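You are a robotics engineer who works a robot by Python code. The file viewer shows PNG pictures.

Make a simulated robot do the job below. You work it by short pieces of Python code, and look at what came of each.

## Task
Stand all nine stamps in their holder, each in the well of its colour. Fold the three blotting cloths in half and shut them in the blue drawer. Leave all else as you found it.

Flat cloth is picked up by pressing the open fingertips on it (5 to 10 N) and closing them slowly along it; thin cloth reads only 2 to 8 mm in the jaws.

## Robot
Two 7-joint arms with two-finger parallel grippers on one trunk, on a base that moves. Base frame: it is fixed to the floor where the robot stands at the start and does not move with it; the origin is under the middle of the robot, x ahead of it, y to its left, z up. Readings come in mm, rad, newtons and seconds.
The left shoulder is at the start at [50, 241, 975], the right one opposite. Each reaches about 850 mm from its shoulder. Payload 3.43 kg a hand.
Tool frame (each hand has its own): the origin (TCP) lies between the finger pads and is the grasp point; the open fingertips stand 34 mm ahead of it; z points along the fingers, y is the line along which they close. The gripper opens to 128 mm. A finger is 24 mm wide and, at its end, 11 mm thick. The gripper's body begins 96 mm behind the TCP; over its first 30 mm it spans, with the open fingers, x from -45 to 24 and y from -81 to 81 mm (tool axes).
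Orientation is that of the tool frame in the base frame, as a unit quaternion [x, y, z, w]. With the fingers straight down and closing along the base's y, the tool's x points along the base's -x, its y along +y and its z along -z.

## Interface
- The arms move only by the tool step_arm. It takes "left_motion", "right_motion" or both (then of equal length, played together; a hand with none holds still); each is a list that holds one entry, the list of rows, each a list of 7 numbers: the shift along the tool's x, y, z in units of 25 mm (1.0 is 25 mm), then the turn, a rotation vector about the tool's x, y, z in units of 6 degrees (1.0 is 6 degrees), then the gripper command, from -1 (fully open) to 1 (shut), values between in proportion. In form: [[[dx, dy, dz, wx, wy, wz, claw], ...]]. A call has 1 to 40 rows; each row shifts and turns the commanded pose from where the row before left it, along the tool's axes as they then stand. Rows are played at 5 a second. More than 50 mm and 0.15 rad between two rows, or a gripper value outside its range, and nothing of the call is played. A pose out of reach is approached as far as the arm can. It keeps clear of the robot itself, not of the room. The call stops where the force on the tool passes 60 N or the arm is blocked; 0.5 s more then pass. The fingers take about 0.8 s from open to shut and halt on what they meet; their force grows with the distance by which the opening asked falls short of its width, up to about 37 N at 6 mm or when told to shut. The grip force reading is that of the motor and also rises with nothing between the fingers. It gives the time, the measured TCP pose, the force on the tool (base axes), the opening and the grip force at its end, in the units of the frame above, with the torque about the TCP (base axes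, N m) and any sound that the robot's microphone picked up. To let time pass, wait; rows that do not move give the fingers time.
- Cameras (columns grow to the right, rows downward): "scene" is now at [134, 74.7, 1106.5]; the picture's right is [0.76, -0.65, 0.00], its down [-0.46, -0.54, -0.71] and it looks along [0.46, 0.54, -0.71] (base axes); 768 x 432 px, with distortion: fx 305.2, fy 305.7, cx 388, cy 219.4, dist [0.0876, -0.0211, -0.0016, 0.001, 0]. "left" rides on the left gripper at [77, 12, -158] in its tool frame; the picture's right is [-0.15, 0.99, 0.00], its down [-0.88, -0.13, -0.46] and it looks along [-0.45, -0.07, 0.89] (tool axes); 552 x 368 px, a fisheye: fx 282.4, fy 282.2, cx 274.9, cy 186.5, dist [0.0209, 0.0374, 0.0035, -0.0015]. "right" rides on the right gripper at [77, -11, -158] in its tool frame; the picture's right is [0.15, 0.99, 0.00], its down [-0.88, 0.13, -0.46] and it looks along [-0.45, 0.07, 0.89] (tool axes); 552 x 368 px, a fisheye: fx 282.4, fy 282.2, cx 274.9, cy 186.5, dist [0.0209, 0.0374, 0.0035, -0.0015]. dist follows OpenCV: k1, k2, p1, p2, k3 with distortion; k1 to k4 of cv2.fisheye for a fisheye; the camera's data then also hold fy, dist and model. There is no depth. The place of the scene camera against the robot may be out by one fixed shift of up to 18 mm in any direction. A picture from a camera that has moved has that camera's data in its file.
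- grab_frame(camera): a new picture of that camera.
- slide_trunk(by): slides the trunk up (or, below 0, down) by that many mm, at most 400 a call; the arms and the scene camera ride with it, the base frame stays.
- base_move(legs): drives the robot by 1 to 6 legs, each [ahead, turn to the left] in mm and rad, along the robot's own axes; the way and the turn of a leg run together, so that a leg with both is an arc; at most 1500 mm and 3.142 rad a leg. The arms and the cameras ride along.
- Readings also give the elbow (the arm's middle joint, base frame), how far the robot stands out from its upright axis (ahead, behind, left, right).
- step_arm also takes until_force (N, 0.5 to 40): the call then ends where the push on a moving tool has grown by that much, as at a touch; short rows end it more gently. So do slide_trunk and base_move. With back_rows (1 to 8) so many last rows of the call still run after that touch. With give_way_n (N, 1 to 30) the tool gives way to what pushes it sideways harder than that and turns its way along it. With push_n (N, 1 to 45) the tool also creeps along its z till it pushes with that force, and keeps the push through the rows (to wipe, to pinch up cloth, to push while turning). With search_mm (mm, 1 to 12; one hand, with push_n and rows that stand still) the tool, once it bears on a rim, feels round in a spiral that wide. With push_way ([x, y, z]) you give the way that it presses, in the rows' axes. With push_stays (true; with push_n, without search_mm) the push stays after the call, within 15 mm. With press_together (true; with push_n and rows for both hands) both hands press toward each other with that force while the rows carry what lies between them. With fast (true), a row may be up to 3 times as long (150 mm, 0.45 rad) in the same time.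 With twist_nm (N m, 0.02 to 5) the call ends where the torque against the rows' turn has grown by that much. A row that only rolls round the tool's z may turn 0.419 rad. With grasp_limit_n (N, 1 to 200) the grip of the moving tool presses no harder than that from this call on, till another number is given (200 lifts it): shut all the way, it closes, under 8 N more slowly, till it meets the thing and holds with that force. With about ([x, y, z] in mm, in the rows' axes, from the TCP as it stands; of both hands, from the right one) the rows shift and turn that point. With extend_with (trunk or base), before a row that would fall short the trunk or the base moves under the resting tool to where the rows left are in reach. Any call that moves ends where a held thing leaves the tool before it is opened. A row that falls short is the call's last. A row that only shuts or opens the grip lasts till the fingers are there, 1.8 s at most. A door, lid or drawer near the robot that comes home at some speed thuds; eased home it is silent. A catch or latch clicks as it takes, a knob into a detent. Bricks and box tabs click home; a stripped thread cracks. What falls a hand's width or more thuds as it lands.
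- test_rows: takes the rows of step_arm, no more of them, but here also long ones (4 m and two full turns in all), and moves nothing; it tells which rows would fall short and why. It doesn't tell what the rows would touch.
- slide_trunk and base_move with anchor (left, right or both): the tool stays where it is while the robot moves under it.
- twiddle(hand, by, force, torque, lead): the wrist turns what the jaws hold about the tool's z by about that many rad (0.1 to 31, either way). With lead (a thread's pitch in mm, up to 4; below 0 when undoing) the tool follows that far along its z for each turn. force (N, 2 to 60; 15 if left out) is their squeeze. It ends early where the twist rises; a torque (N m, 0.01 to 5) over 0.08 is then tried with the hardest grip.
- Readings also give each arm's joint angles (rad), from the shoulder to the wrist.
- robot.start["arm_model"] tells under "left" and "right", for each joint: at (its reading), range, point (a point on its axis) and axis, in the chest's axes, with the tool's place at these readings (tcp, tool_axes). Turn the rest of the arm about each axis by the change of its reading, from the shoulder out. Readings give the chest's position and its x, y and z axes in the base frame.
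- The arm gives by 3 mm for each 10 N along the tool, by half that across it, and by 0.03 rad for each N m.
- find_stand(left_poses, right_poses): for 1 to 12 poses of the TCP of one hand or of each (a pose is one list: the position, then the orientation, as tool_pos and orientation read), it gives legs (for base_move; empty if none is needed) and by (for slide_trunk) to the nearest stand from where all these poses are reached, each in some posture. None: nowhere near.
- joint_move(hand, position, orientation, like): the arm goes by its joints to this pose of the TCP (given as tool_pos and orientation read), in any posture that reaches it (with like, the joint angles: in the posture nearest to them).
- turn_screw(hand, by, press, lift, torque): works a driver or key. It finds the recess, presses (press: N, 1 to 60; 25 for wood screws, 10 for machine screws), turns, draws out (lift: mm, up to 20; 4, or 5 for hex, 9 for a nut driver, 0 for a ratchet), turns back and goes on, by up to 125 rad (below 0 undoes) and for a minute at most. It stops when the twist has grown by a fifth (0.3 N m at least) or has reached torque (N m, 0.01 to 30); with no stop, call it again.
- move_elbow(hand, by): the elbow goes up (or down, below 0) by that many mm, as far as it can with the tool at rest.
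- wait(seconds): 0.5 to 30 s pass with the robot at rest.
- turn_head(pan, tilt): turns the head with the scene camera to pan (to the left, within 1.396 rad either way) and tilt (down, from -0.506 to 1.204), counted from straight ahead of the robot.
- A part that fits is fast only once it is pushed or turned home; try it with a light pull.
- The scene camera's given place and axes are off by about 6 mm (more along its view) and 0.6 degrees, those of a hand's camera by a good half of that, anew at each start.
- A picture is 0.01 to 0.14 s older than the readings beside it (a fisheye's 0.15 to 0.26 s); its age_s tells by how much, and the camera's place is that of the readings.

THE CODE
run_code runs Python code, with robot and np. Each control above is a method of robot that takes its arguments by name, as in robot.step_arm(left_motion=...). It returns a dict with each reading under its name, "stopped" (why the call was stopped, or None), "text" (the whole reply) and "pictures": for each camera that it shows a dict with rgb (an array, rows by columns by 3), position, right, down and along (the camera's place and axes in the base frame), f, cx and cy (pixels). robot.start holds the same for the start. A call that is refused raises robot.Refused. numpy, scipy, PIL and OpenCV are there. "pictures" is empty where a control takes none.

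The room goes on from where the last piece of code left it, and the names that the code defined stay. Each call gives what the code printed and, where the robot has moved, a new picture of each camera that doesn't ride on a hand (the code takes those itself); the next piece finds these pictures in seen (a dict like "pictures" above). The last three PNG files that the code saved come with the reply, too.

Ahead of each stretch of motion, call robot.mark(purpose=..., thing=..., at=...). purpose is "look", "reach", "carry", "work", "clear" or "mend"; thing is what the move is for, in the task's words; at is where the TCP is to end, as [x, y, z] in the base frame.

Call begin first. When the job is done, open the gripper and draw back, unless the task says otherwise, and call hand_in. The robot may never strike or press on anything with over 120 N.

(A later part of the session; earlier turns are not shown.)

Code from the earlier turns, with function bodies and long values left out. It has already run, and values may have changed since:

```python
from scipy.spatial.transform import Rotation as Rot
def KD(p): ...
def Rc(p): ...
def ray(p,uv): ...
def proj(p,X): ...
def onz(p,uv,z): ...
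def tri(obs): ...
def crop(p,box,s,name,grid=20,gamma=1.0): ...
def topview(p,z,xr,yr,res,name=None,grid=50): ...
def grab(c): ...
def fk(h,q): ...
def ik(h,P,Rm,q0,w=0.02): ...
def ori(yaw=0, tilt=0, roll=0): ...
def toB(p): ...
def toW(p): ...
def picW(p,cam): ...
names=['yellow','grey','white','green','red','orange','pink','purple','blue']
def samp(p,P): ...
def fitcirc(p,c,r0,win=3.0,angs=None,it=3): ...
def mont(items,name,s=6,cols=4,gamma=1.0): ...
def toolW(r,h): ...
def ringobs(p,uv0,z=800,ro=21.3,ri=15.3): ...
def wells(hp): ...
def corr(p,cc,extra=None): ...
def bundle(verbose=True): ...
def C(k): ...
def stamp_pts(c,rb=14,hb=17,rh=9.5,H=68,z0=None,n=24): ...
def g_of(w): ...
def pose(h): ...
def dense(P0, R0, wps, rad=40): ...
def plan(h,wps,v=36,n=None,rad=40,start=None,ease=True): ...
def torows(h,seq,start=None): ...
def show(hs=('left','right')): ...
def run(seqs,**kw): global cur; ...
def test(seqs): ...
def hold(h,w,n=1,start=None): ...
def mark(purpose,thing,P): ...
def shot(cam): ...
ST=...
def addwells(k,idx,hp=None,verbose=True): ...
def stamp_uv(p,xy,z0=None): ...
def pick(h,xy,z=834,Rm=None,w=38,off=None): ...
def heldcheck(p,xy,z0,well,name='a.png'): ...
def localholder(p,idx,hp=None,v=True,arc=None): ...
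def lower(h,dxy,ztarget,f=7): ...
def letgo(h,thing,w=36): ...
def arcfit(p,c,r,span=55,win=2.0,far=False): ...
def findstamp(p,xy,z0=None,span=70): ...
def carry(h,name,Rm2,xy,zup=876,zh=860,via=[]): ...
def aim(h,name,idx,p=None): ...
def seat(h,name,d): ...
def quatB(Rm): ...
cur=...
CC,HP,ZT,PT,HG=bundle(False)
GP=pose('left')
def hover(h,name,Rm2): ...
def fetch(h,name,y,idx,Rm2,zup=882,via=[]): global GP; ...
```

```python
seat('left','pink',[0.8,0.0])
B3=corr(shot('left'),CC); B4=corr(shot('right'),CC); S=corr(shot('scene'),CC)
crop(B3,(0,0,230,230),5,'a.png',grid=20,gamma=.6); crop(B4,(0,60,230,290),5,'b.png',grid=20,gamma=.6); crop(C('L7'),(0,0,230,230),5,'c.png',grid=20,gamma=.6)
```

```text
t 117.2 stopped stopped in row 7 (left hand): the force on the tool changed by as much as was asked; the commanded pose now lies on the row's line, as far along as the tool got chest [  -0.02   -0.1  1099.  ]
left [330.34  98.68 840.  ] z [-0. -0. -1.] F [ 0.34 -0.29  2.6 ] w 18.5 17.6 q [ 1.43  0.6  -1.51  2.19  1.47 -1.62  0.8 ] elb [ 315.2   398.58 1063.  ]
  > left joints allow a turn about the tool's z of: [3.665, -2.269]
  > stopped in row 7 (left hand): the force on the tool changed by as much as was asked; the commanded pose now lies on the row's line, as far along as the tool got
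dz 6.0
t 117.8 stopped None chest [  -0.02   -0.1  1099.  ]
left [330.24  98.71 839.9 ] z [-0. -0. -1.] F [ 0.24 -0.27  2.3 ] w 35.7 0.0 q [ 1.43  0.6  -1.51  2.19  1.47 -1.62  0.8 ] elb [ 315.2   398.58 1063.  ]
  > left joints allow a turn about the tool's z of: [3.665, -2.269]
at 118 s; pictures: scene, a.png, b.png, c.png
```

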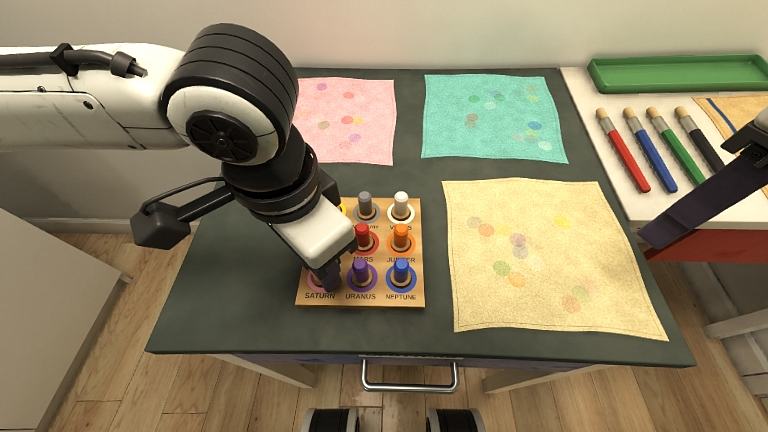

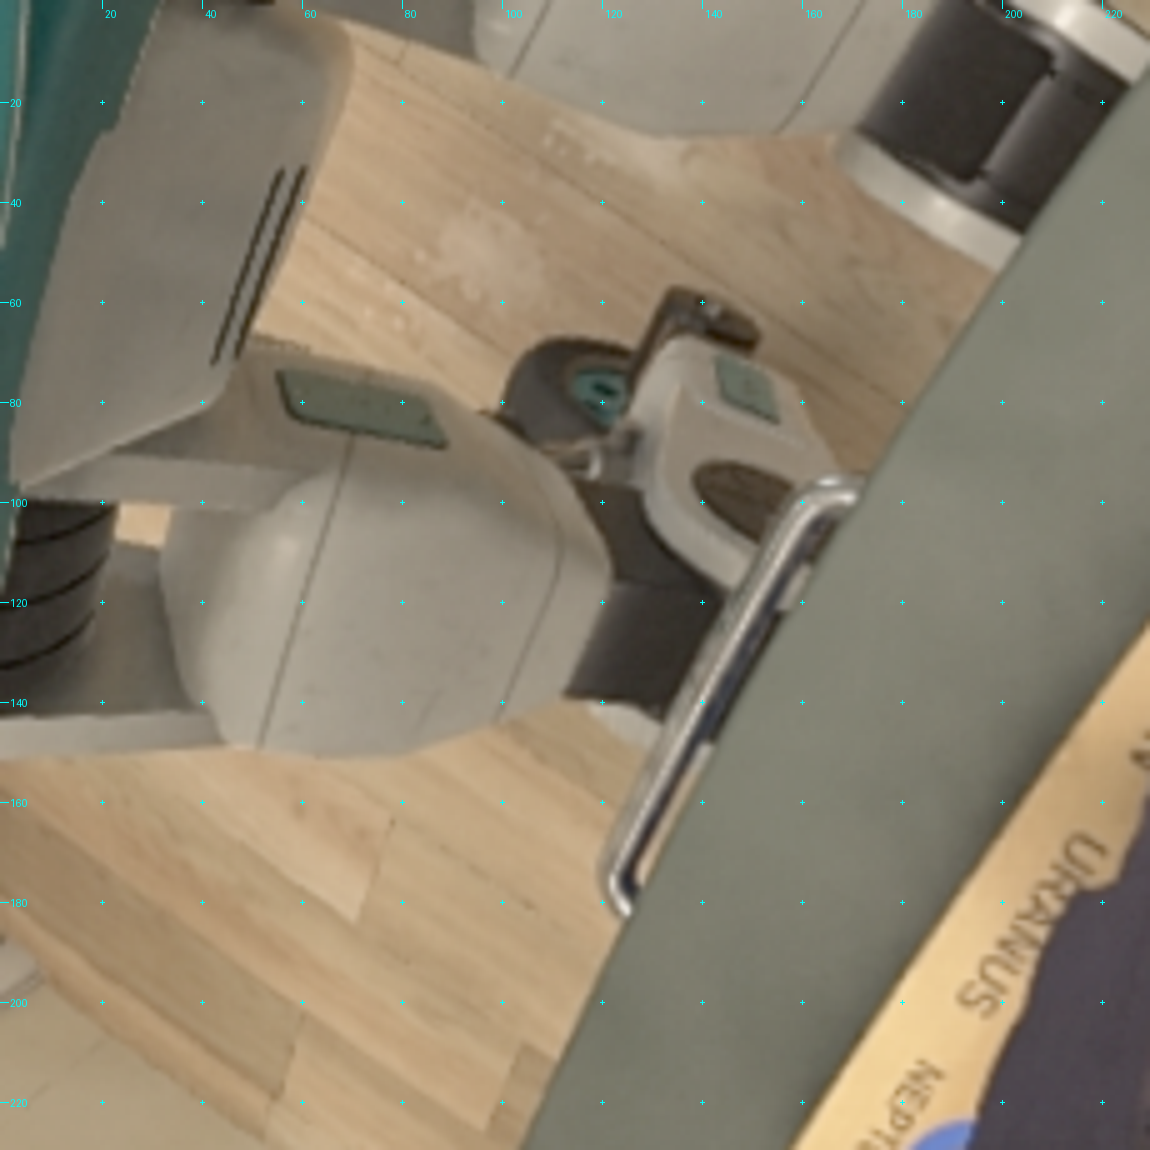

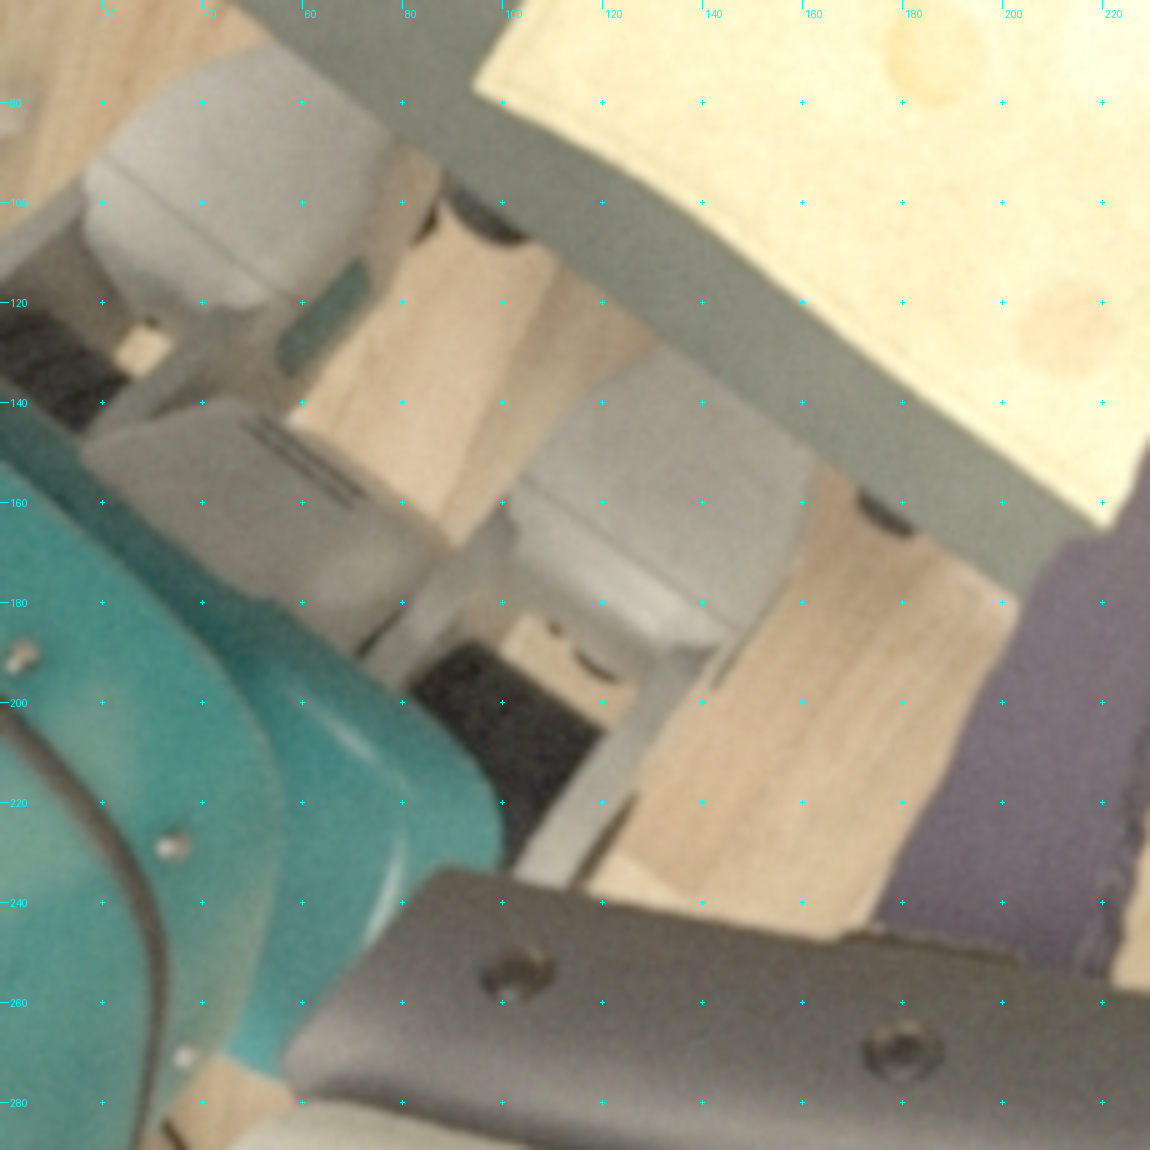

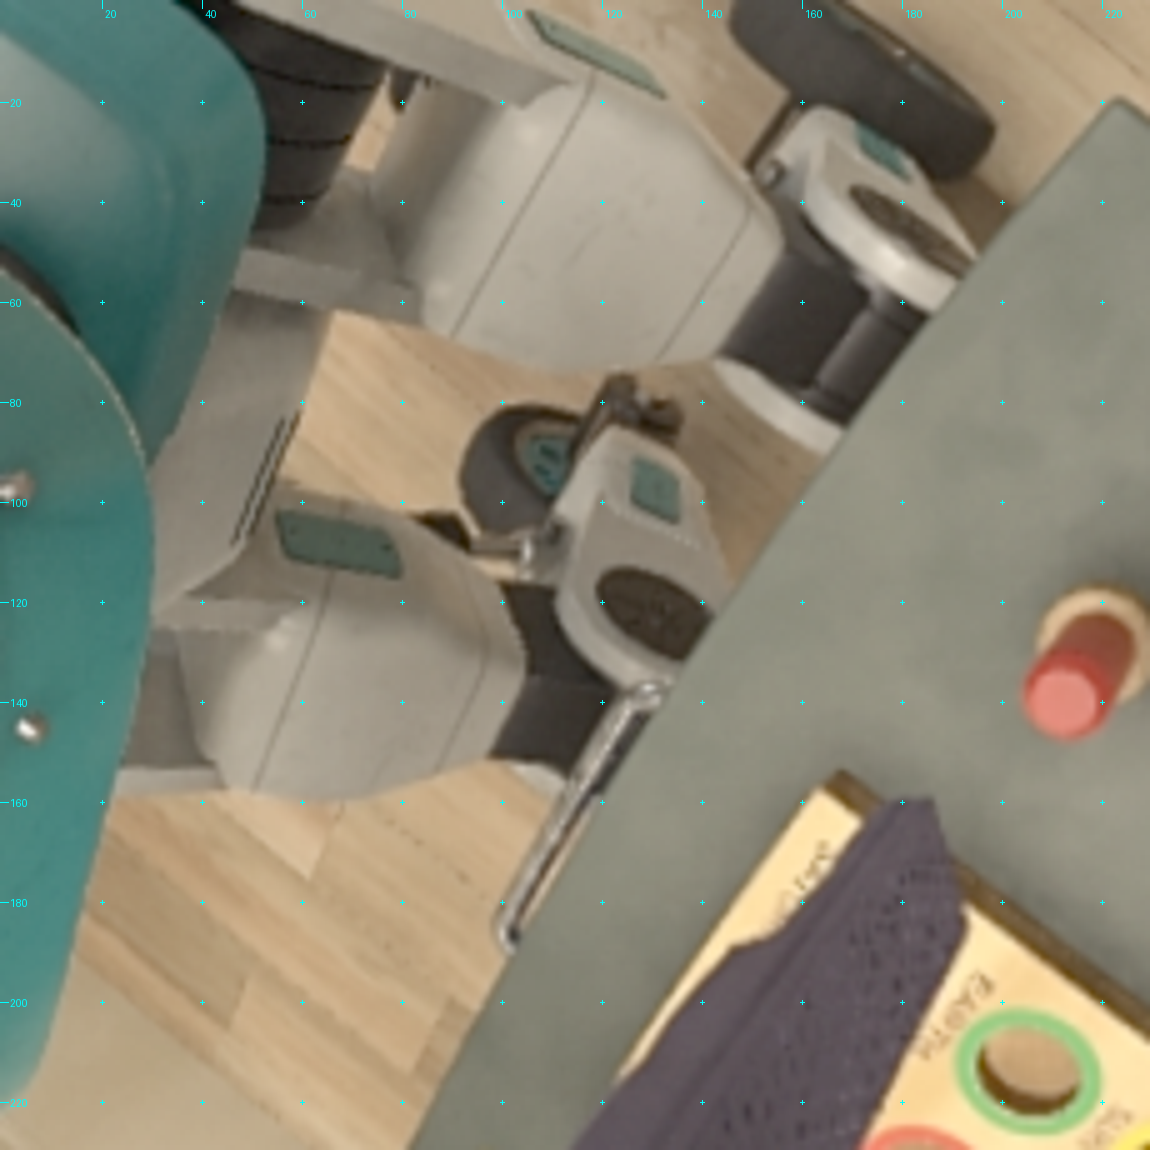

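```python
L7=C('L7')
print('thigh seam outer',tri([(B3,(51.5,149)),(B4,(147,185)),(L7,(50.5,157.5))]))
print('thigh low seam outer',tri([(B3,(99,143)),(L7,(86.5,153))]))
print('thigh end',tri([(B3,(112,138.5)),(L7,(97,151))]))
print('pelvis slot r',tri([(B3,(42.5,72)),(B4,(70,161)),(L7,(46,108))]))
print('pelvis slot l',tri([(B3,(56,33.5)),(B4,(48,144.5)),(L7,(57.5,82))]))
print('chest bolt',tri([(B4,(34,229)),(L7,(5,145))]))
S2c=C('S2')
print('handle L corner',tri([(B3,(163.5,98)),(L7,(127,138.5)),(S2c,(365,385.5))]))
print('handle R corner',tri([(B3,(122.5,176)),(L7,(100,185.5)),(S2c,(454,388))]))
def C0(k):
    p=C(k); p['position']=p['position']+[-2,0.5,0]; return p
print('handle foot R',tri([(C0('S0'),(420.5,221)),(C0('L0'),(259.5,198)),(C0('R0'),(467.5,221))]))
print('handle foot L',tri([(C0('S0'),(365.5,193.5)),(C0('L0'),(359,162)),(C0('R0'),(528,213))]))
print('bar pts',tri([(C0('S0'),(409,229)),(C0('L0'),(253,175)),(C0('R0'),(474,203))]),tri([(C0('S0'),(357,202)),(C0('L0'),(351,140)),(C0('R0'),(531,196))]))
print('drawer BL',tri([(C0('S0'),(308,177.5)),(C0('L0'),(462,111))]))
print('drawer BR',tri([(C0('S0'),(510.5,281)),(C0('R0'),(351,216.5))]))
print('label TR',tri([(C0('S0'),(426,194.5)),(C0('L0'),(252.5,229.5)),(C0('R0'),(488.5,248.5))]))
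S3c=C('S3')
for n,uvs in (('pink',[(249,164.5),(392.3,165.5),(395.5,80),(276,78.5)]),('green',[(421,157.5),(567.5,164),(543.5,77),(425,74)]),('yellow',[(453.3,332.5),(668.7,341.4),(597,181.5),(441,181)])):
    print(n,onz(S3c,uvs,778.5))
topview(S3c,778.5,(180,880),(-420,360),0.7,'a.png');
```

```text
thigh seam outer (array([  34.  , -187.14,  592.83]), [array([-0.3, -1.6]), array([0. , 0.3]), array([0.4, 1.2])])
thigh low seam outer (array([  57.77, -228.5 ,  433.69]), [array([-0.8, -0.1]), array([0.6, 0.1])])
thigh end (array([  89.04, -189.4 ,  446.26]), [array([-0.6, -0.2]), array([0.5, 0.2])])
pelvis slot r (array([ 16.72, -29.93, 655.63]), [array([-0.9, -1.6]), array([0.1, 0.4]), array([1., 1.])])
pelvis slot l (array([ 16.23,  31.08, 653.94]), [array([-0.2, -2.6]), array([ 0.5, -0. ]), array([-0.1,  1.5])])
chest bolt (array([ 11.38, -71.64, 793.08]), [array([  6.8, -17.6]), array([-17.6,   1.8])])
handle L corner (array([207.34,  43.59, 675.21]), [array([-0.6, -1.4]), array([0.8, 1.4]), array([-0.2,  1. ])])
handle R corner (array([204.06, -88.16, 671.22]), [array([-0.7, -1.2]), array([0.9, 1.7]), array([-0.3,  1.5])])
handle foot R (array([237.61, -94.03, 670.81]), [array([ 0.4, -0.7]), array([ 0. , -0.6]), array([-0.2, -0.5])])
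handle foot L (array([239.75,  43.03, 673.03]), [array([ 0.4, -0.4]), array([ 0.2, -0.1]), array([ 0. , -0.6])])
bar pts (array([205.66, -88.04, 669.78]), [array([0.6, 0.3]), array([0.4, 0.2]), array([ 0.6, -0.4])]) (array([209.47,  42.5 , 668.98]), [array([0.4, 0.5]), array([ 0.3, -0.1]), array([0.5, 0.2])])
drawer BL (array([241.24, 224.5 , 634.74]), [array([ 0.4, -0.1]), array([ 0.3, -0.5])])
drawer BR (array([ 233.93, -281.81,  627.67]), [array([-0. ,  0.4]), array([0.2, 0.4])])
label TR (array([237.94, -99.46, 739.67]), [array([ 0.5, -0.2]), array([0.2, 0.2]), array([ 0.2, -0.7])])
pink [[554.09 258.88 778.5 ]
 [552.11  -0.61 778.5 ]
 [805.49 -10.39 778.5 ]
 [808.69 256.46 778.5 ]]
green [[ 571.31  -54.26  778.5 ]
 [ 549.68 -312.05  778.5 ]
 [ 803.66 -335.51  778.5 ]
 [ 826.12  -77.77  778.5 ]]
yellow [[ 259.72  -76.77  778.5 ]
 [ 253.87 -338.13  778.5 ]
 [ 508.86 -347.46  778.5 ]
 [ 514.82  -86.11  778.5 ]]
at 118 s; pictures: a.png
```

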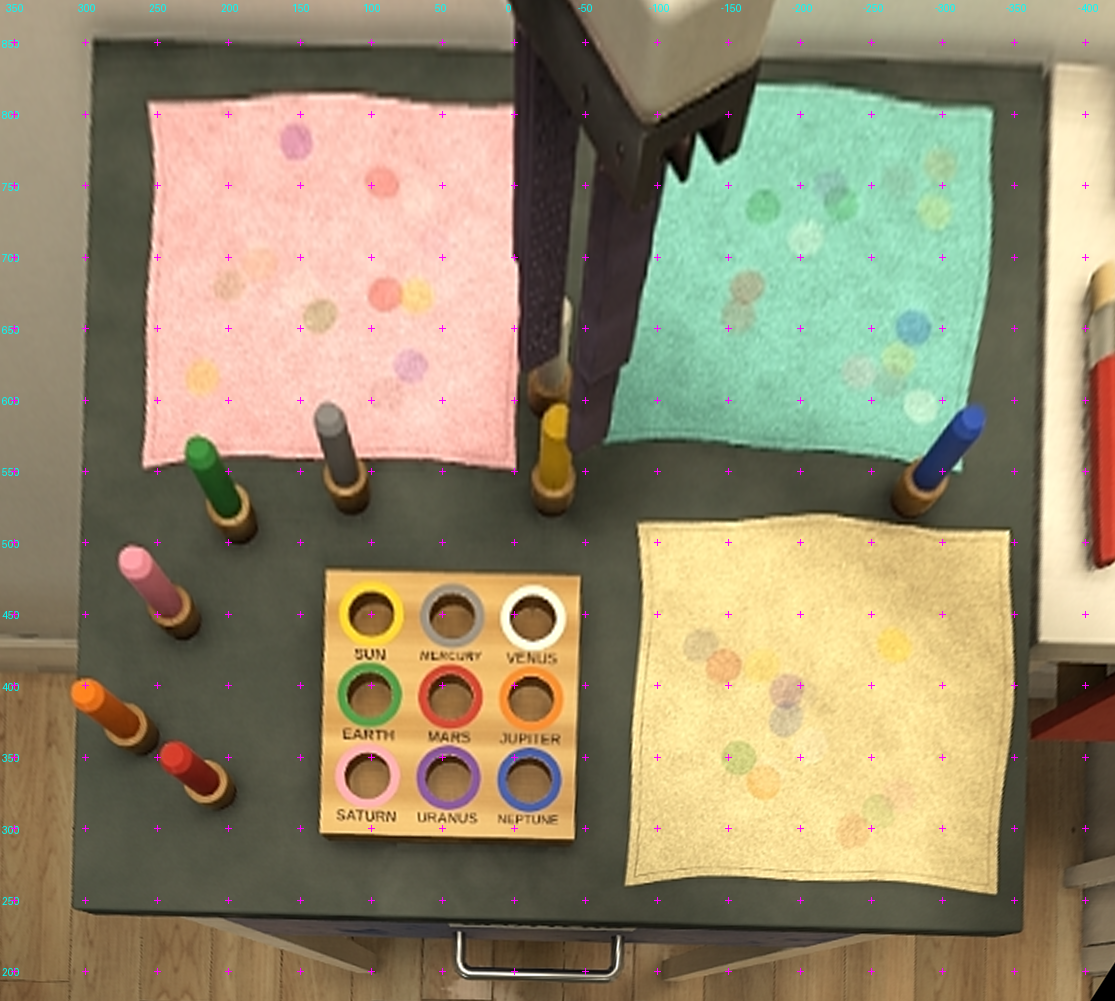

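```python
def ony(p,uv,y):
    d=ray(p,uv); o=p['position']; return o+d*(y-o[1])/d[1]
for a in [(4,191),(34,229),(36.5,271)]:
    for b in [(2,97),(5,145)]:
        X,e=tri([(B4,a),(L7,b)]); print(a,b,X,e)
print('belly edge B3',[ony(B3,uv,y) for uv,y in(((12,45),0),((21,22),40))])
# match the straight belly edge: distance between rays
for uv in [(45,52),(38,70),(31,88)]:
    best=min(((np.abs(np.array(tri([(L7,uv),(B4,u2)])[1])).sum(),u2) for u2 in [(15+t,147+0.8*t) for t in range(-10,75,2)]))
    print(uv,best,tri([(L7,uv),(B4,best[1])])[0])
def lean(Rm,deg): return Rot.from_euler('x',deg,degrees=True).as_matrix()@Rm
def pitch(Rm,deg): return Rot.from_euler('y',-deg,degrees=True).as_matrix()@Rm
ql=np.array(cur['left_joint angles']); qr=np.array(cur['right_joint angles'])
def chk(h,tip,Rm,B,q,zc=1100):
    P=np.array(tip,float)-34*Rm[:,2]
    q1,e1,e2=ik(h,P+[B,0,-zc],Rm,q); print(h,tip,q1,round(e1,1),round(e2,3),'elb',fk(h,q1)[2][3],'wr',fk(h,q1)[2][5]); return q1
RL=ori(-90); RR=ori(90,0,180)
chk('left',[212,-22,660],pitch(RL,25),270,ql);chk('left',[-10,-22,660],pitch(RL,10),270,ql)
chk('left',[386,-105,778],lean(RL,-15),130,ql);chk('right',[386,-315,778],RR,130,qr)
chk('left',[90,75,655],RL,130,ql);chk('right',[90,-135,655],RR,130,qr)
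chk('left',[220,75,900],RL,130,ql);chk('right',[220,-135,900],RR,130,qr)
chk('right',[580,-185,778],ori(0,22,180),130,qr);chk('right',[680,20,778],ori(19,52,180),130,qr);chk('left',[680,20,778],ori(-16,50),130,ql)
```

```text
(4, 191) (2, 97) [ -7.2   15.45 780.18] [array([ 2.8, -5.4]), array([-6.5, -0.3])]
(4, 191) (5, 145) [ 55.65 -20.43 822.47] [array([ 4. , -8.2]), array([-8.7,  0.2])]
(34, 229) (2, 97) [-70.99 -39.82 737.7 ] [array([  5.7, -14.7]), array([-16.5,   0.6])]
(34, 229) (5, 145) [ 11.38 -71.64 793.08] [array([  6.8, -17.6]), array([-17.6,   1.8])]
(36.5, 271) (2, 97) [-100.44  -69.76  753.34] [array([  7.9, -34.3]), array([-35.6,   7.1])]
(36.5, 271) (5, 145) [-11.27 -98.19 806.91] [array([  9.6, -37.1]), array([-34.1,   8.6])]
belly edge B3 [array([ -8.72,   0.  , 699.37]), array([ 10.42,  40.  , 715.51])]
(45, 52) (np.float64(0.2), (13, 145.4)) [ -9.37  88.18 693.23]
(38, 70) (np.float64(0.30000000000000004), (25, 155.0)) [ -7.5   52.26 694.99]
(31, 88) (np.float64(0.0), (41, 167.8)) [-11.28  10.02 691.41]
left [212, -22, 660] [ 1.33  0.11 -1.93  1.59  0.84 -1.24  0.17] 0.0 0.0 elb [349.45 255.6  -81.12] wr [ 367.88  -21.99 -195.3 ]
left [-10, -22, 660] [ 1.24  0.06 -1.95  2.03  0.93 -1.47  0.53] 0.0 0.0 elb [ 340.82  242.38 -109.01] wr [ 213.12  -21.98 -174.1 ]
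left [386, -105, 778] [ 1.38 -0.01 -1.47  1.07  1.48 -1.34 -0.52] 0.0 0.0 elb [354.52 218.53 -56.66] wr [515.97 -35.12 -61.2 ]
right [386, -315, 778] [ 1.49  0.89 -1.61  1.49 -1.61  1.46 -0.96] 0.0 0.0 elb [ 260.11 -469.2   -18.32] wr [ 516.02 -315.05  -52.  ]
left [90, 75, 655] [ 1.16  0.44 -1.93  2.27  0.94 -1.43  0.37] 0.0 0.0 elb [ 311.52  356.44 -121.59] wr [ 220.     75.02 -175.  ]
right [90, -135, 655] [ 1.36  0.59 -2.17  2.37 -2.23  1.24  0.38] 0.0 0.0 elb [ 308.06 -401.    -65.97] wr [ 219.96 -135.04 -175.  ]
left [220, 75, 900] [ 1.58  0.48 -1.34  2.05  1.69 -1.78  0.01] 0.0 0.0 elb [333.21 368.51   6.71] wr [349.99  75.01  70.  ]
right [220, -135, 900] [ 1.68  0.71 -1.43  2.15 -1.39  1.7  -0.11] 0.0 0.0 elb [ 296.55 -427.96   28.5 ] wr [ 349.98 -135.03   70.  ]
right [580, -185, 778] [ 1.47  0.34 -1.63  0.9  -1.81  1.12  0.63] 0.0 0.0 elb [ 346.92 -326.96  -31.34] wr [ 608.82 -184.95  -71.68]
right [680, 20, 778] [ 1.31 -0.22 -1.71  0.19 -1.74  0.41  0.25] 0.0 0.0 elb [ 337.26 -152.8   -78.73] wr [ 608.79  -49.25 -155.8 ]
left [680, 20, 778] [ 1.33 -0.05 -1.64  0.46  1.12 -0.5   0.51] 0.0 0.0 elb [349.08 205.19 -75.57] wr [ 611.17   77.02 -148.46]
at 118 s; pictures: none, as the robot has not moved
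```

```python
P,Rm=pose('left')
s=plan('left',[(P+[0,0,58],Rm,36),([365,95,905],ori(-65),30)],rad=25)
mark('clear','pink stamp',[365,95,905]); run({'left':s})
mark('reach','blue drawer',[115,95,905])
cur=robot.base_move(legs=[[-250,0]]); show(); print(cur['robot x, y, heading'],cur['stands out'])
S=corr(shot('scene'),CC); pl=corr(shot('left'),CC)
crop(S,(220,30,580,290),4,'a.png',grid=20); crop(pl,(0,0,552,368),2,'b.png',grid=40)
for n in('NL','NR'): print(n,proj(S,PT[n]))
print(proj(S,[[207.5,43,671],[204.5,-88,671]]))
```

```text
t 119.4 stopped None chest [   0.05   -0.22 1099.  ]
left [365.28  94.41 905.4 ] z [-0.01 -0.   -1.  ] F [-1.97 -0.83 -0.8 ] w 30.8 0.0 q [ 1.54  0.56 -1.39  2.05  1.63 -1.73  0.36] elb [ 323.85  388.08 1093.  ]
  > left joints allow a turn about the tool's z of: [3.316, -2.618]
t 121.6 stopped None chest [-246.35   -0.14 1099.  ]
left [119.16  95.14 905.  ] z [-0.  0. -1.] F [-0.63 -0.46 -2.1 ] w 30.8 0.1 q [ 1.54  0.56 -1.39  2.05  1.62 -1.73  0.36] elb [  76.2  388.9 1093. ]
right [  98.82 -289.38  935.7 ] z [-0. -0. -1.] F [-0.58 -0.26 -0.9 ] w 44.8 0.1 q [ 1.71  1.23 -1.46  2.22 -1.38  1.74  0.47] elb [ -75.53 -527.15 1118.  ]
[-26.1, 336.5, 0.254] [440.0, 280.0, 450.0, 590.0]
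NL [209.62 192.15]
NR [612.12 198.28]
[[370.47 240.51]
 [437.67 241.66]]
at 122 s; pictures: scene, a.png, b.png
```

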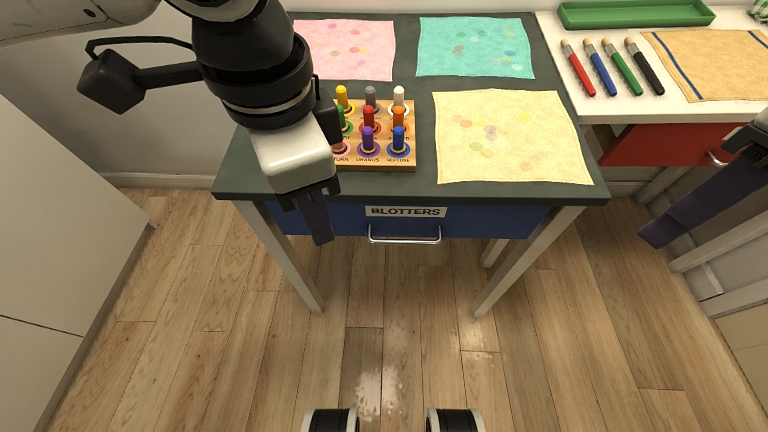

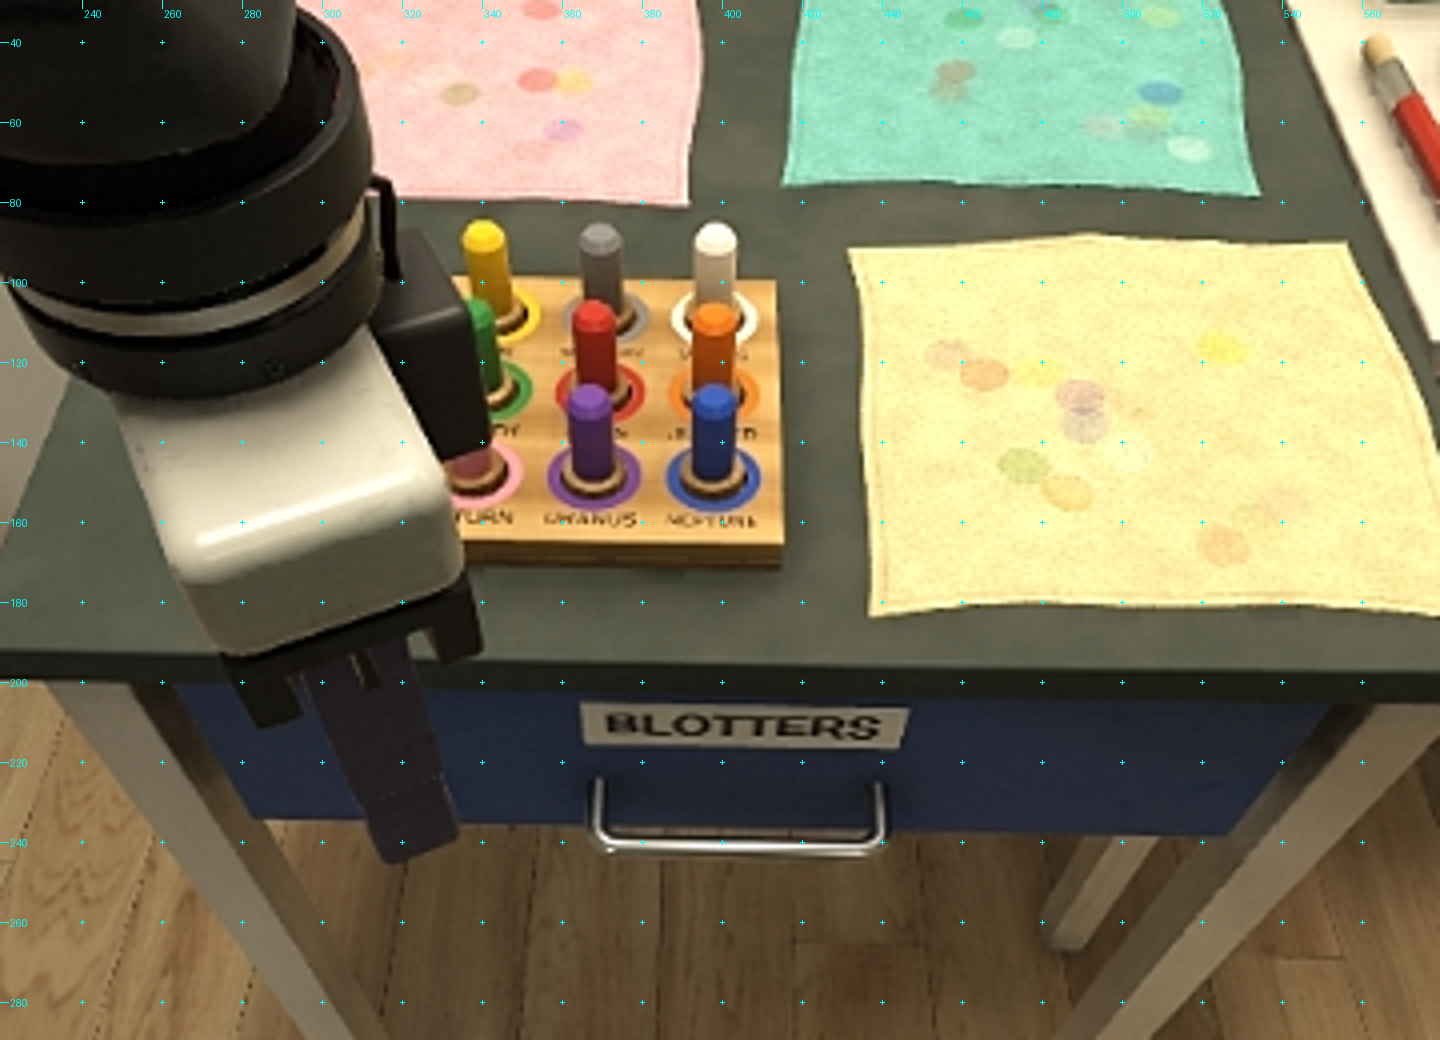

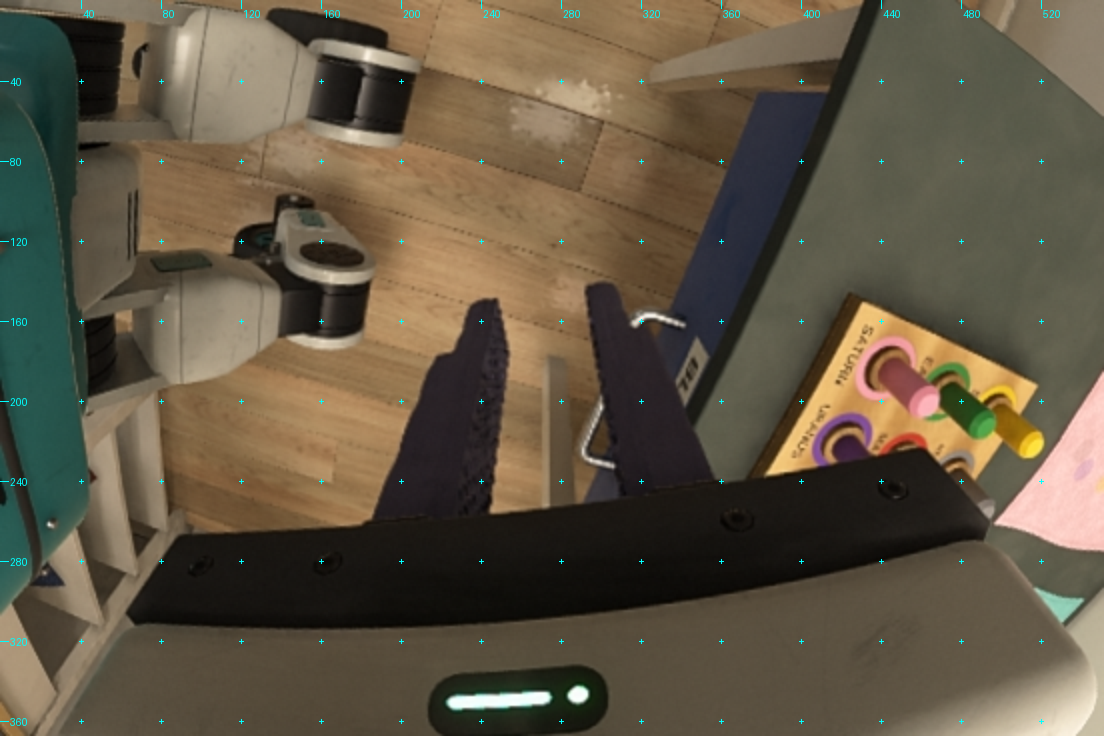

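```python
TH=-1.48
RT=Rot.from_euler('z',TH,degrees=True).as_matrix()
Rh=RT@pitch(ori(-90),25); BAR=np.array([206.2,-22,671.])
Pg=BAR-20*Rh[:,2]; Ph=Pg-35*Rh[:,2]
s=plan('left',[(Ph-70*Rh[:,2],Rh,27),(Ph,Rh,27)],rad=50)
t=test({'left':s})
# the pull, tested in advance
Rh2=RT@pitch(ori(-90),12); Pe=BAR+RT@[-220,0,0]-20*Rh2[:,2]
s2=plan('left',[(Ph-70*Rh[:,2],Rh,27),(Pg,Rh,27),(Pe,Rh2,27)],rad=5); test({'left':s2})
if 'every row is in reach' in t['text']:
    mark('reach','blue drawer',Pg); run({'left':s})
    pl=corr(shot('left'),CC); S=corr(shot('scene'),CC)
    uv=proj(pl,[BAR+RT@[0,y_,0] for y_ in range(-60,61,10)]+[BAR+RT@[32,y_,0] for y_ in range(-60,61,10)])
    mont([(pl,(275,160),110,uv)],'a.png',s=4,gamma=.6)
```

```text
every row is in reach
every row is in reach
t 123.8 stopped None chest [-246.86   -0.11 1098.3 ]
left [183.08 -21.33 720.4 ] z [ 0.42 -0.01 -0.91] F [-0.54 -0.48  1.5 ] w 27.6 0.1 q [ 1.32  0.15 -1.85  1.77  0.81 -1.39  0.2 ] elb [ 101.27  269.96 1015.  ]
  > left joints allow a turn about the tool's z of: [3.665, -3.84]
at 124 s; pictures: scene, a.png
```

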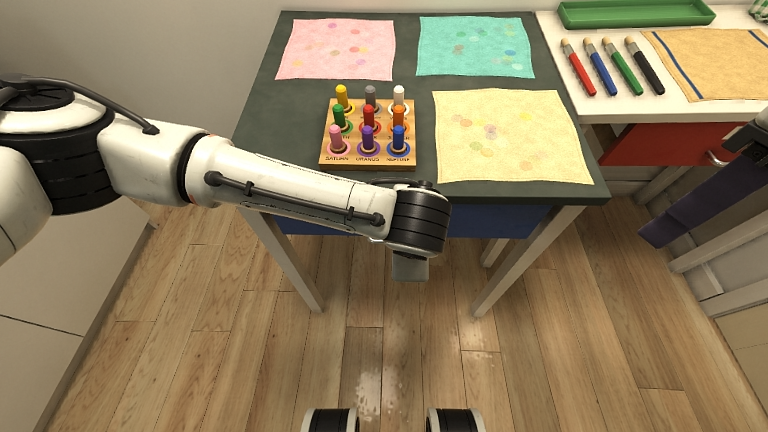

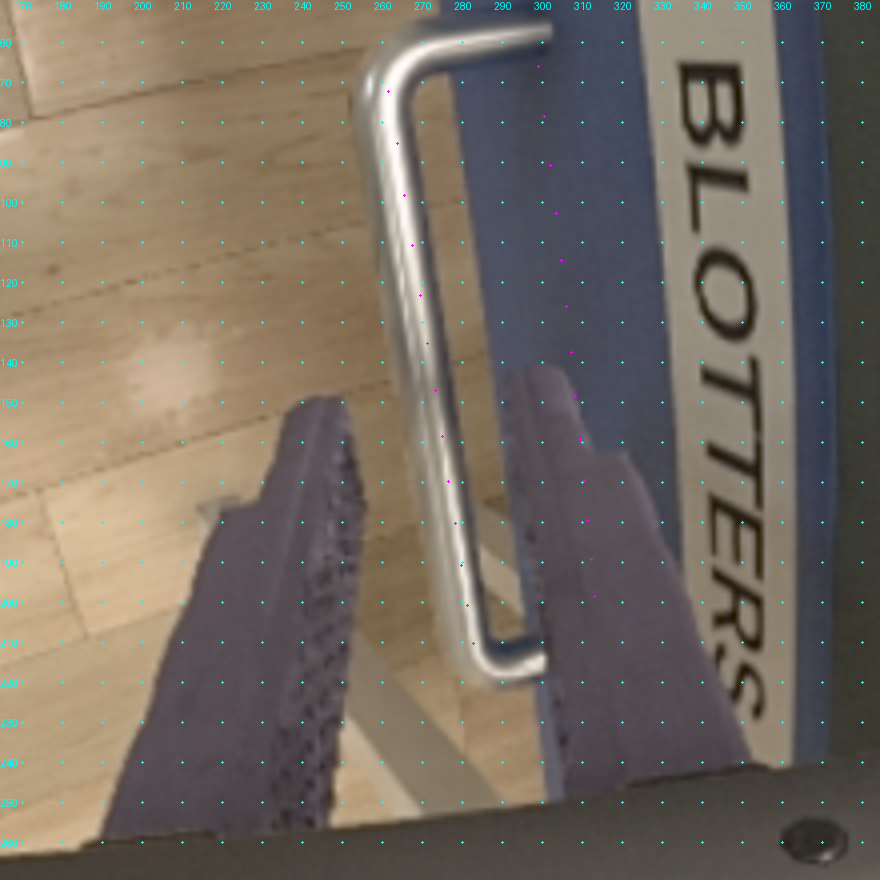

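```python
run({'left':plan('left',[(Pg-[0.5,0,0],Rh,26)],v=14)},until_force=12)
run({'left':hold('left',0,1)},grasp_limit_n=200)
if 7<cur['left_width']<16:
    P,Rm=pose('left'); B0=P+20*Rm[:,2]
    def barpose(d,tilt):
        R_=RT@pitch(ori(-90),tilt); return (B0+RT@[-d,0,0]-20*R_[:,2],R_)
    mark('work','blue drawer',barpose(220,15)[0])
    s=plan('left',[barpose(150,18)],v=16)
    run({'left':s},give_way_n=12)
S=corr(shot('scene'),CC); crop(S,(180,120,640,432),3,'a.png',grid=20,gamma=.7)
```

```text
t 125.8 stopped None chest [-246.86   -0.11 1098.2 ]
left [197.44 -21.31 689.9 ] z [ 0.42 -0.01 -0.91] F [-0.64 -1.28  1.  ] w 27.6 0.1 q [ 1.27  0.14 -1.88  1.67  0.77 -1.31  0.16] elb [  96.4   267.08 1000.  ]
  > left joints allow a turn about the tool's z of: [3.491, -3.84]
t 126.5 stopped None chest [-246.96   -0.09 1098.2 ]
left [196.81 -21.36 689.5 ] z [ 0.42 -0.01 -0.91] F [-2.26 -1.17  1.1 ] w 11.5 37.0 q [ 1.27  0.14 -1.88  1.67  0.77 -1.31  0.17] elb [  96.4   267.08 1000.  ]
  > left joints allow a turn about the tool's z of: [3.491, -3.84]
t 129.3 stopped None chest [-246.33   -0.46 1098.3 ]
left [ 56.57 -18.52 691.  ] z [ 0.34 -0.01 -0.94] F [12.89 -4.46  0.5 ] w 11.5 36.9 q [ 1.16  0.12 -1.91  2.01  0.72 -1.56  0.43] elb [ 84.22 259.9  968.  ]
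  > left joints allow a turn about the tool's z of: [3.142, -3.491]
at 129 s; pictures: scene, a.png
```

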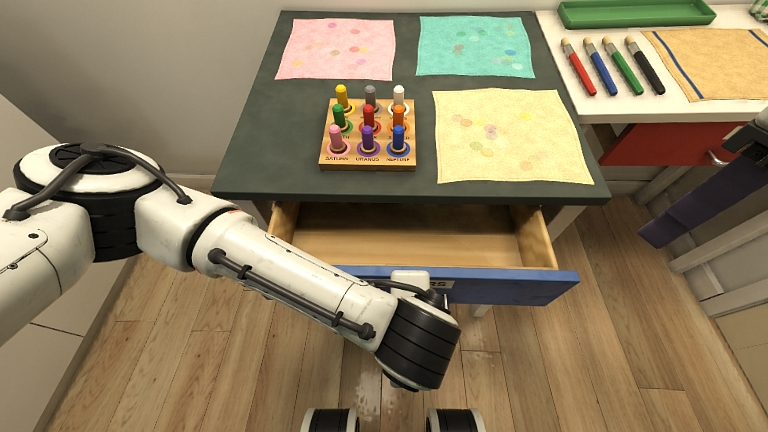

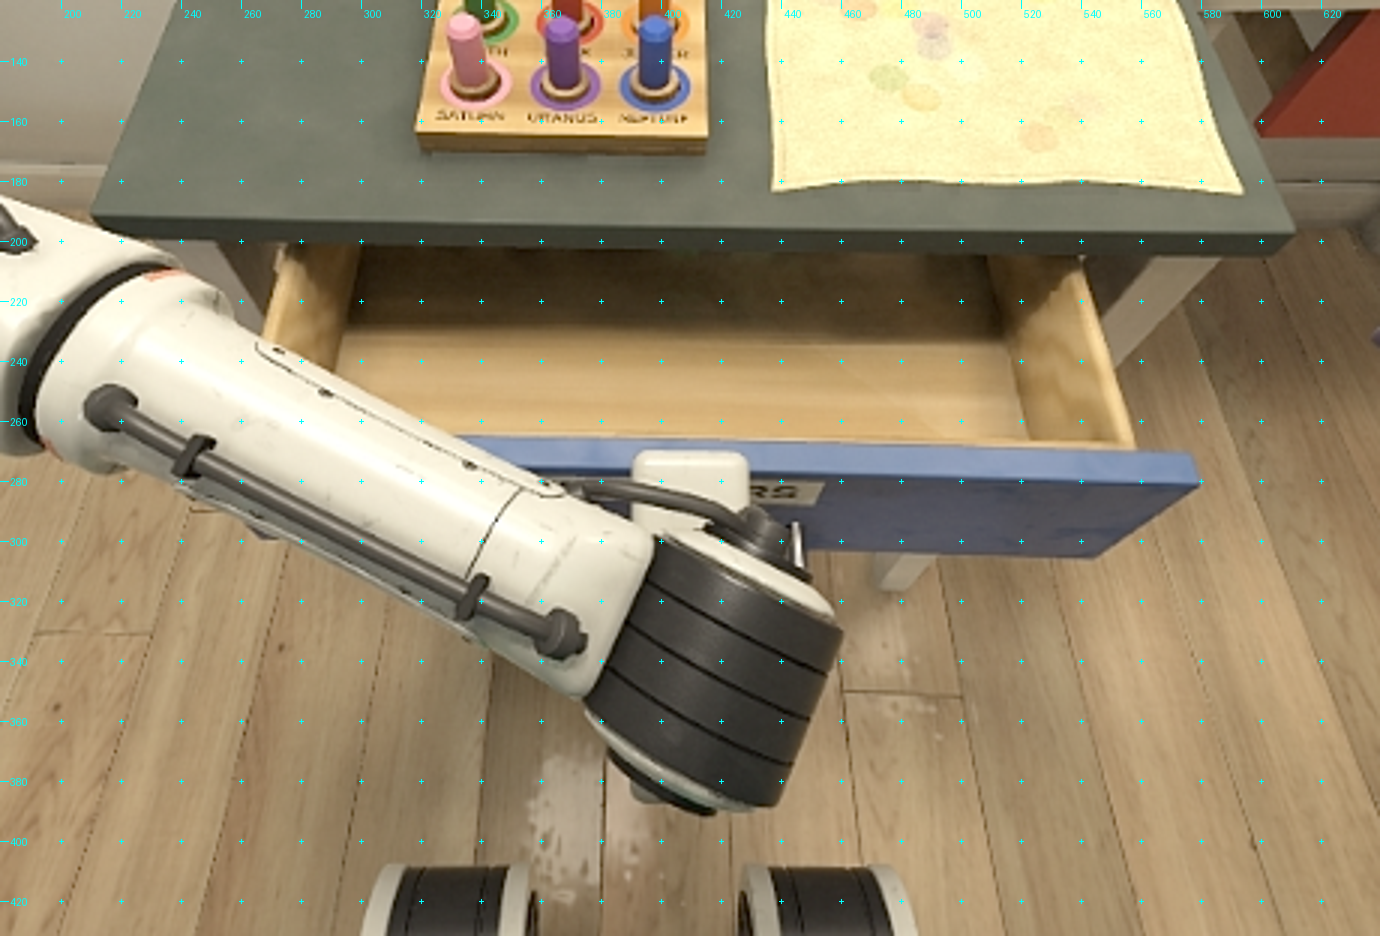

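```python
s=plan('left',[barpose(245,12)],v=12)
t=test({'left':s})
if 'every row is in reach' in t['text']:
    run({'left':s},until_force=16)
S=corr(shot('scene'),CC); crop(S,(180,120,640,432),3,'a.png',grid=20,gamma=.7)
P,Rm=pose('left'); print('bar',P+20*Rm[:,2])
```

```text
left hand would fall short: row 8, 9, 10, 11 (row 8: the arm would meet the robot's body; short by 7.0 mm and 0.017 rad; no clear posture reaches the last pose from here; it does with the base -100.0 mm ahead and 0.0 to the left; it does with the tool turned by [-0.052, 0.262, 0.0] rad about the base axes; with extend_with the robot looks for a place from which the rows are in reach)
bar [ 63.26 -18.73 672.15]
at 129 s; pictures: scene, a.png
```

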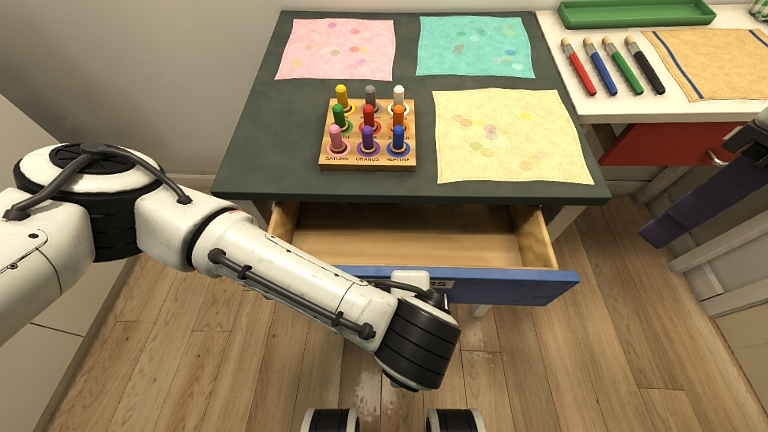

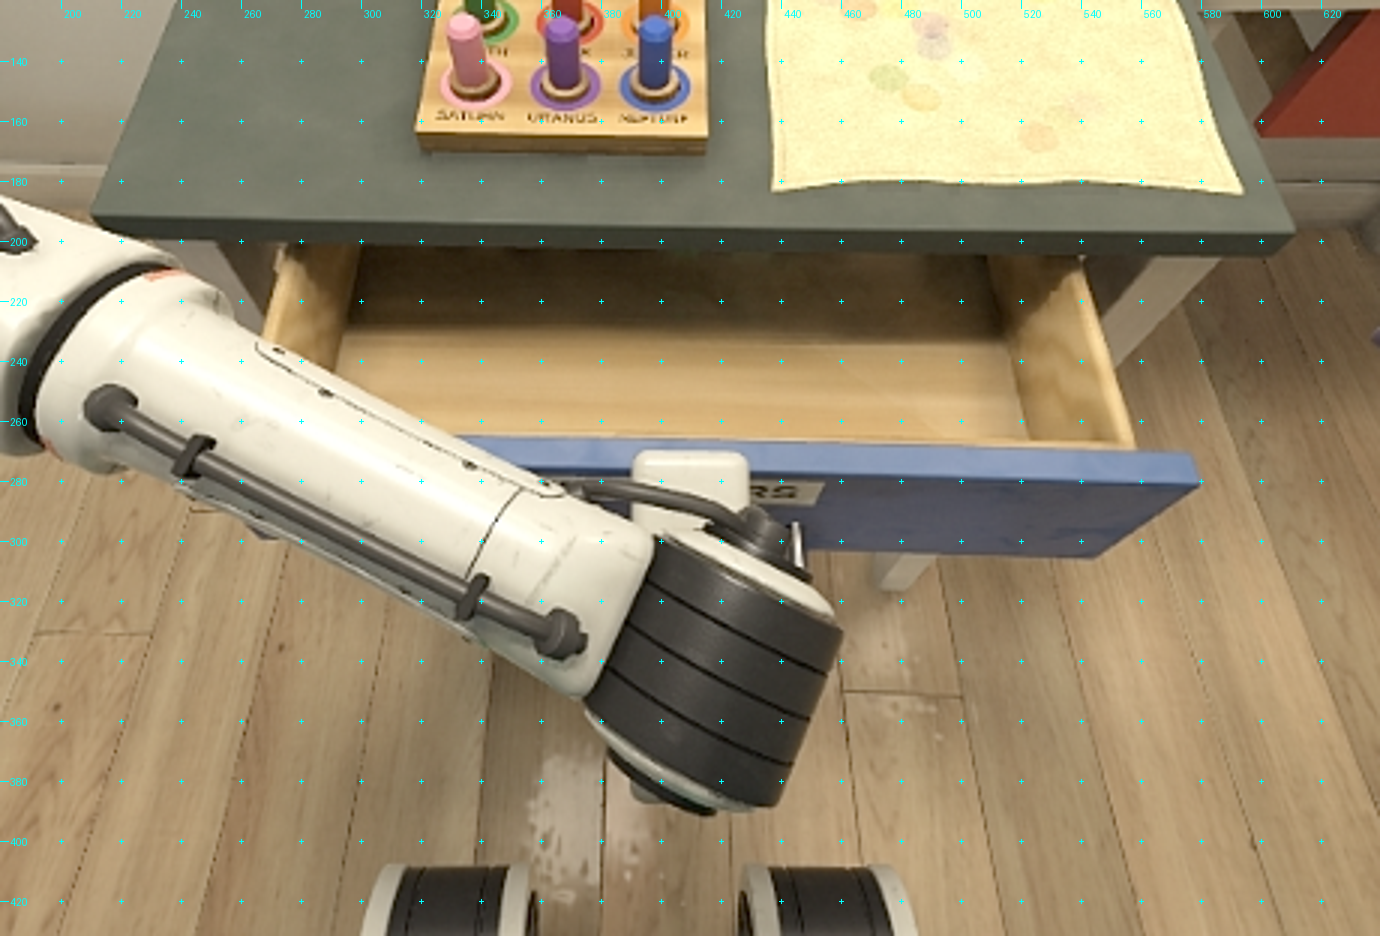

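```python
for D_,tl in((240,6),(235,6),(230,7)):
    Pe,Re=barpose(D_,tl)
    s=plan('left',[(Pe,Re)],v=12)
    s2=plan('left',[(Pe+[-3,0,105],Re),([60,0,880],RL)],start=(Pe,Re),rad=20)
    print(D_,tl); t=test({'left':s+s2})
    if 'every row is in reach' in t['text']: break
if 'every row is in reach' in t['text']:
    run({'left':s},until_force=16)
S=corr(shot('scene'),CC); crop(S,(180,120,640,432),3,'a.png',grid=20,gamma=.7)
P,Rm=pose('left'); print('bar',P+20*Rm[:,2])
pl=corr(shot('left'),CC); crop(pl,(0,0,552,368),2,'b.png',grid=40,gamma=.7)
```

```text
240 6
left hand would fall short: row 12, 13, 14, 15, 16, 17, 18, 19 (row 12: the arm would meet the robot's body; short by 22.0 mm and 0.0 rad; another posture of the arm reaches the last pose; with extend_with the robot looks for a place from which the rows are in reach)
235 6
left hand would fall short: row 12, 13, 14, 15 (row 12: the arm would meet the robot's body; short by 20.0 mm and 0.0 rad; another posture of the arm reaches the last pose; with extend_with the robot looks for a place from which the rows are in reach)
230 7
left hand would fall short: row 11, 12, 13 (row 11: the arm would meet the robot's body; short by 18.0 mm and 0.0 rad; another posture of the arm reaches the last pose; with extend_with the robot looks for a place from which the rows are in reach)
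bar [ 63.26 -18.73 672.15]
at 129 s; pictures: scene, a.png, b.png
```

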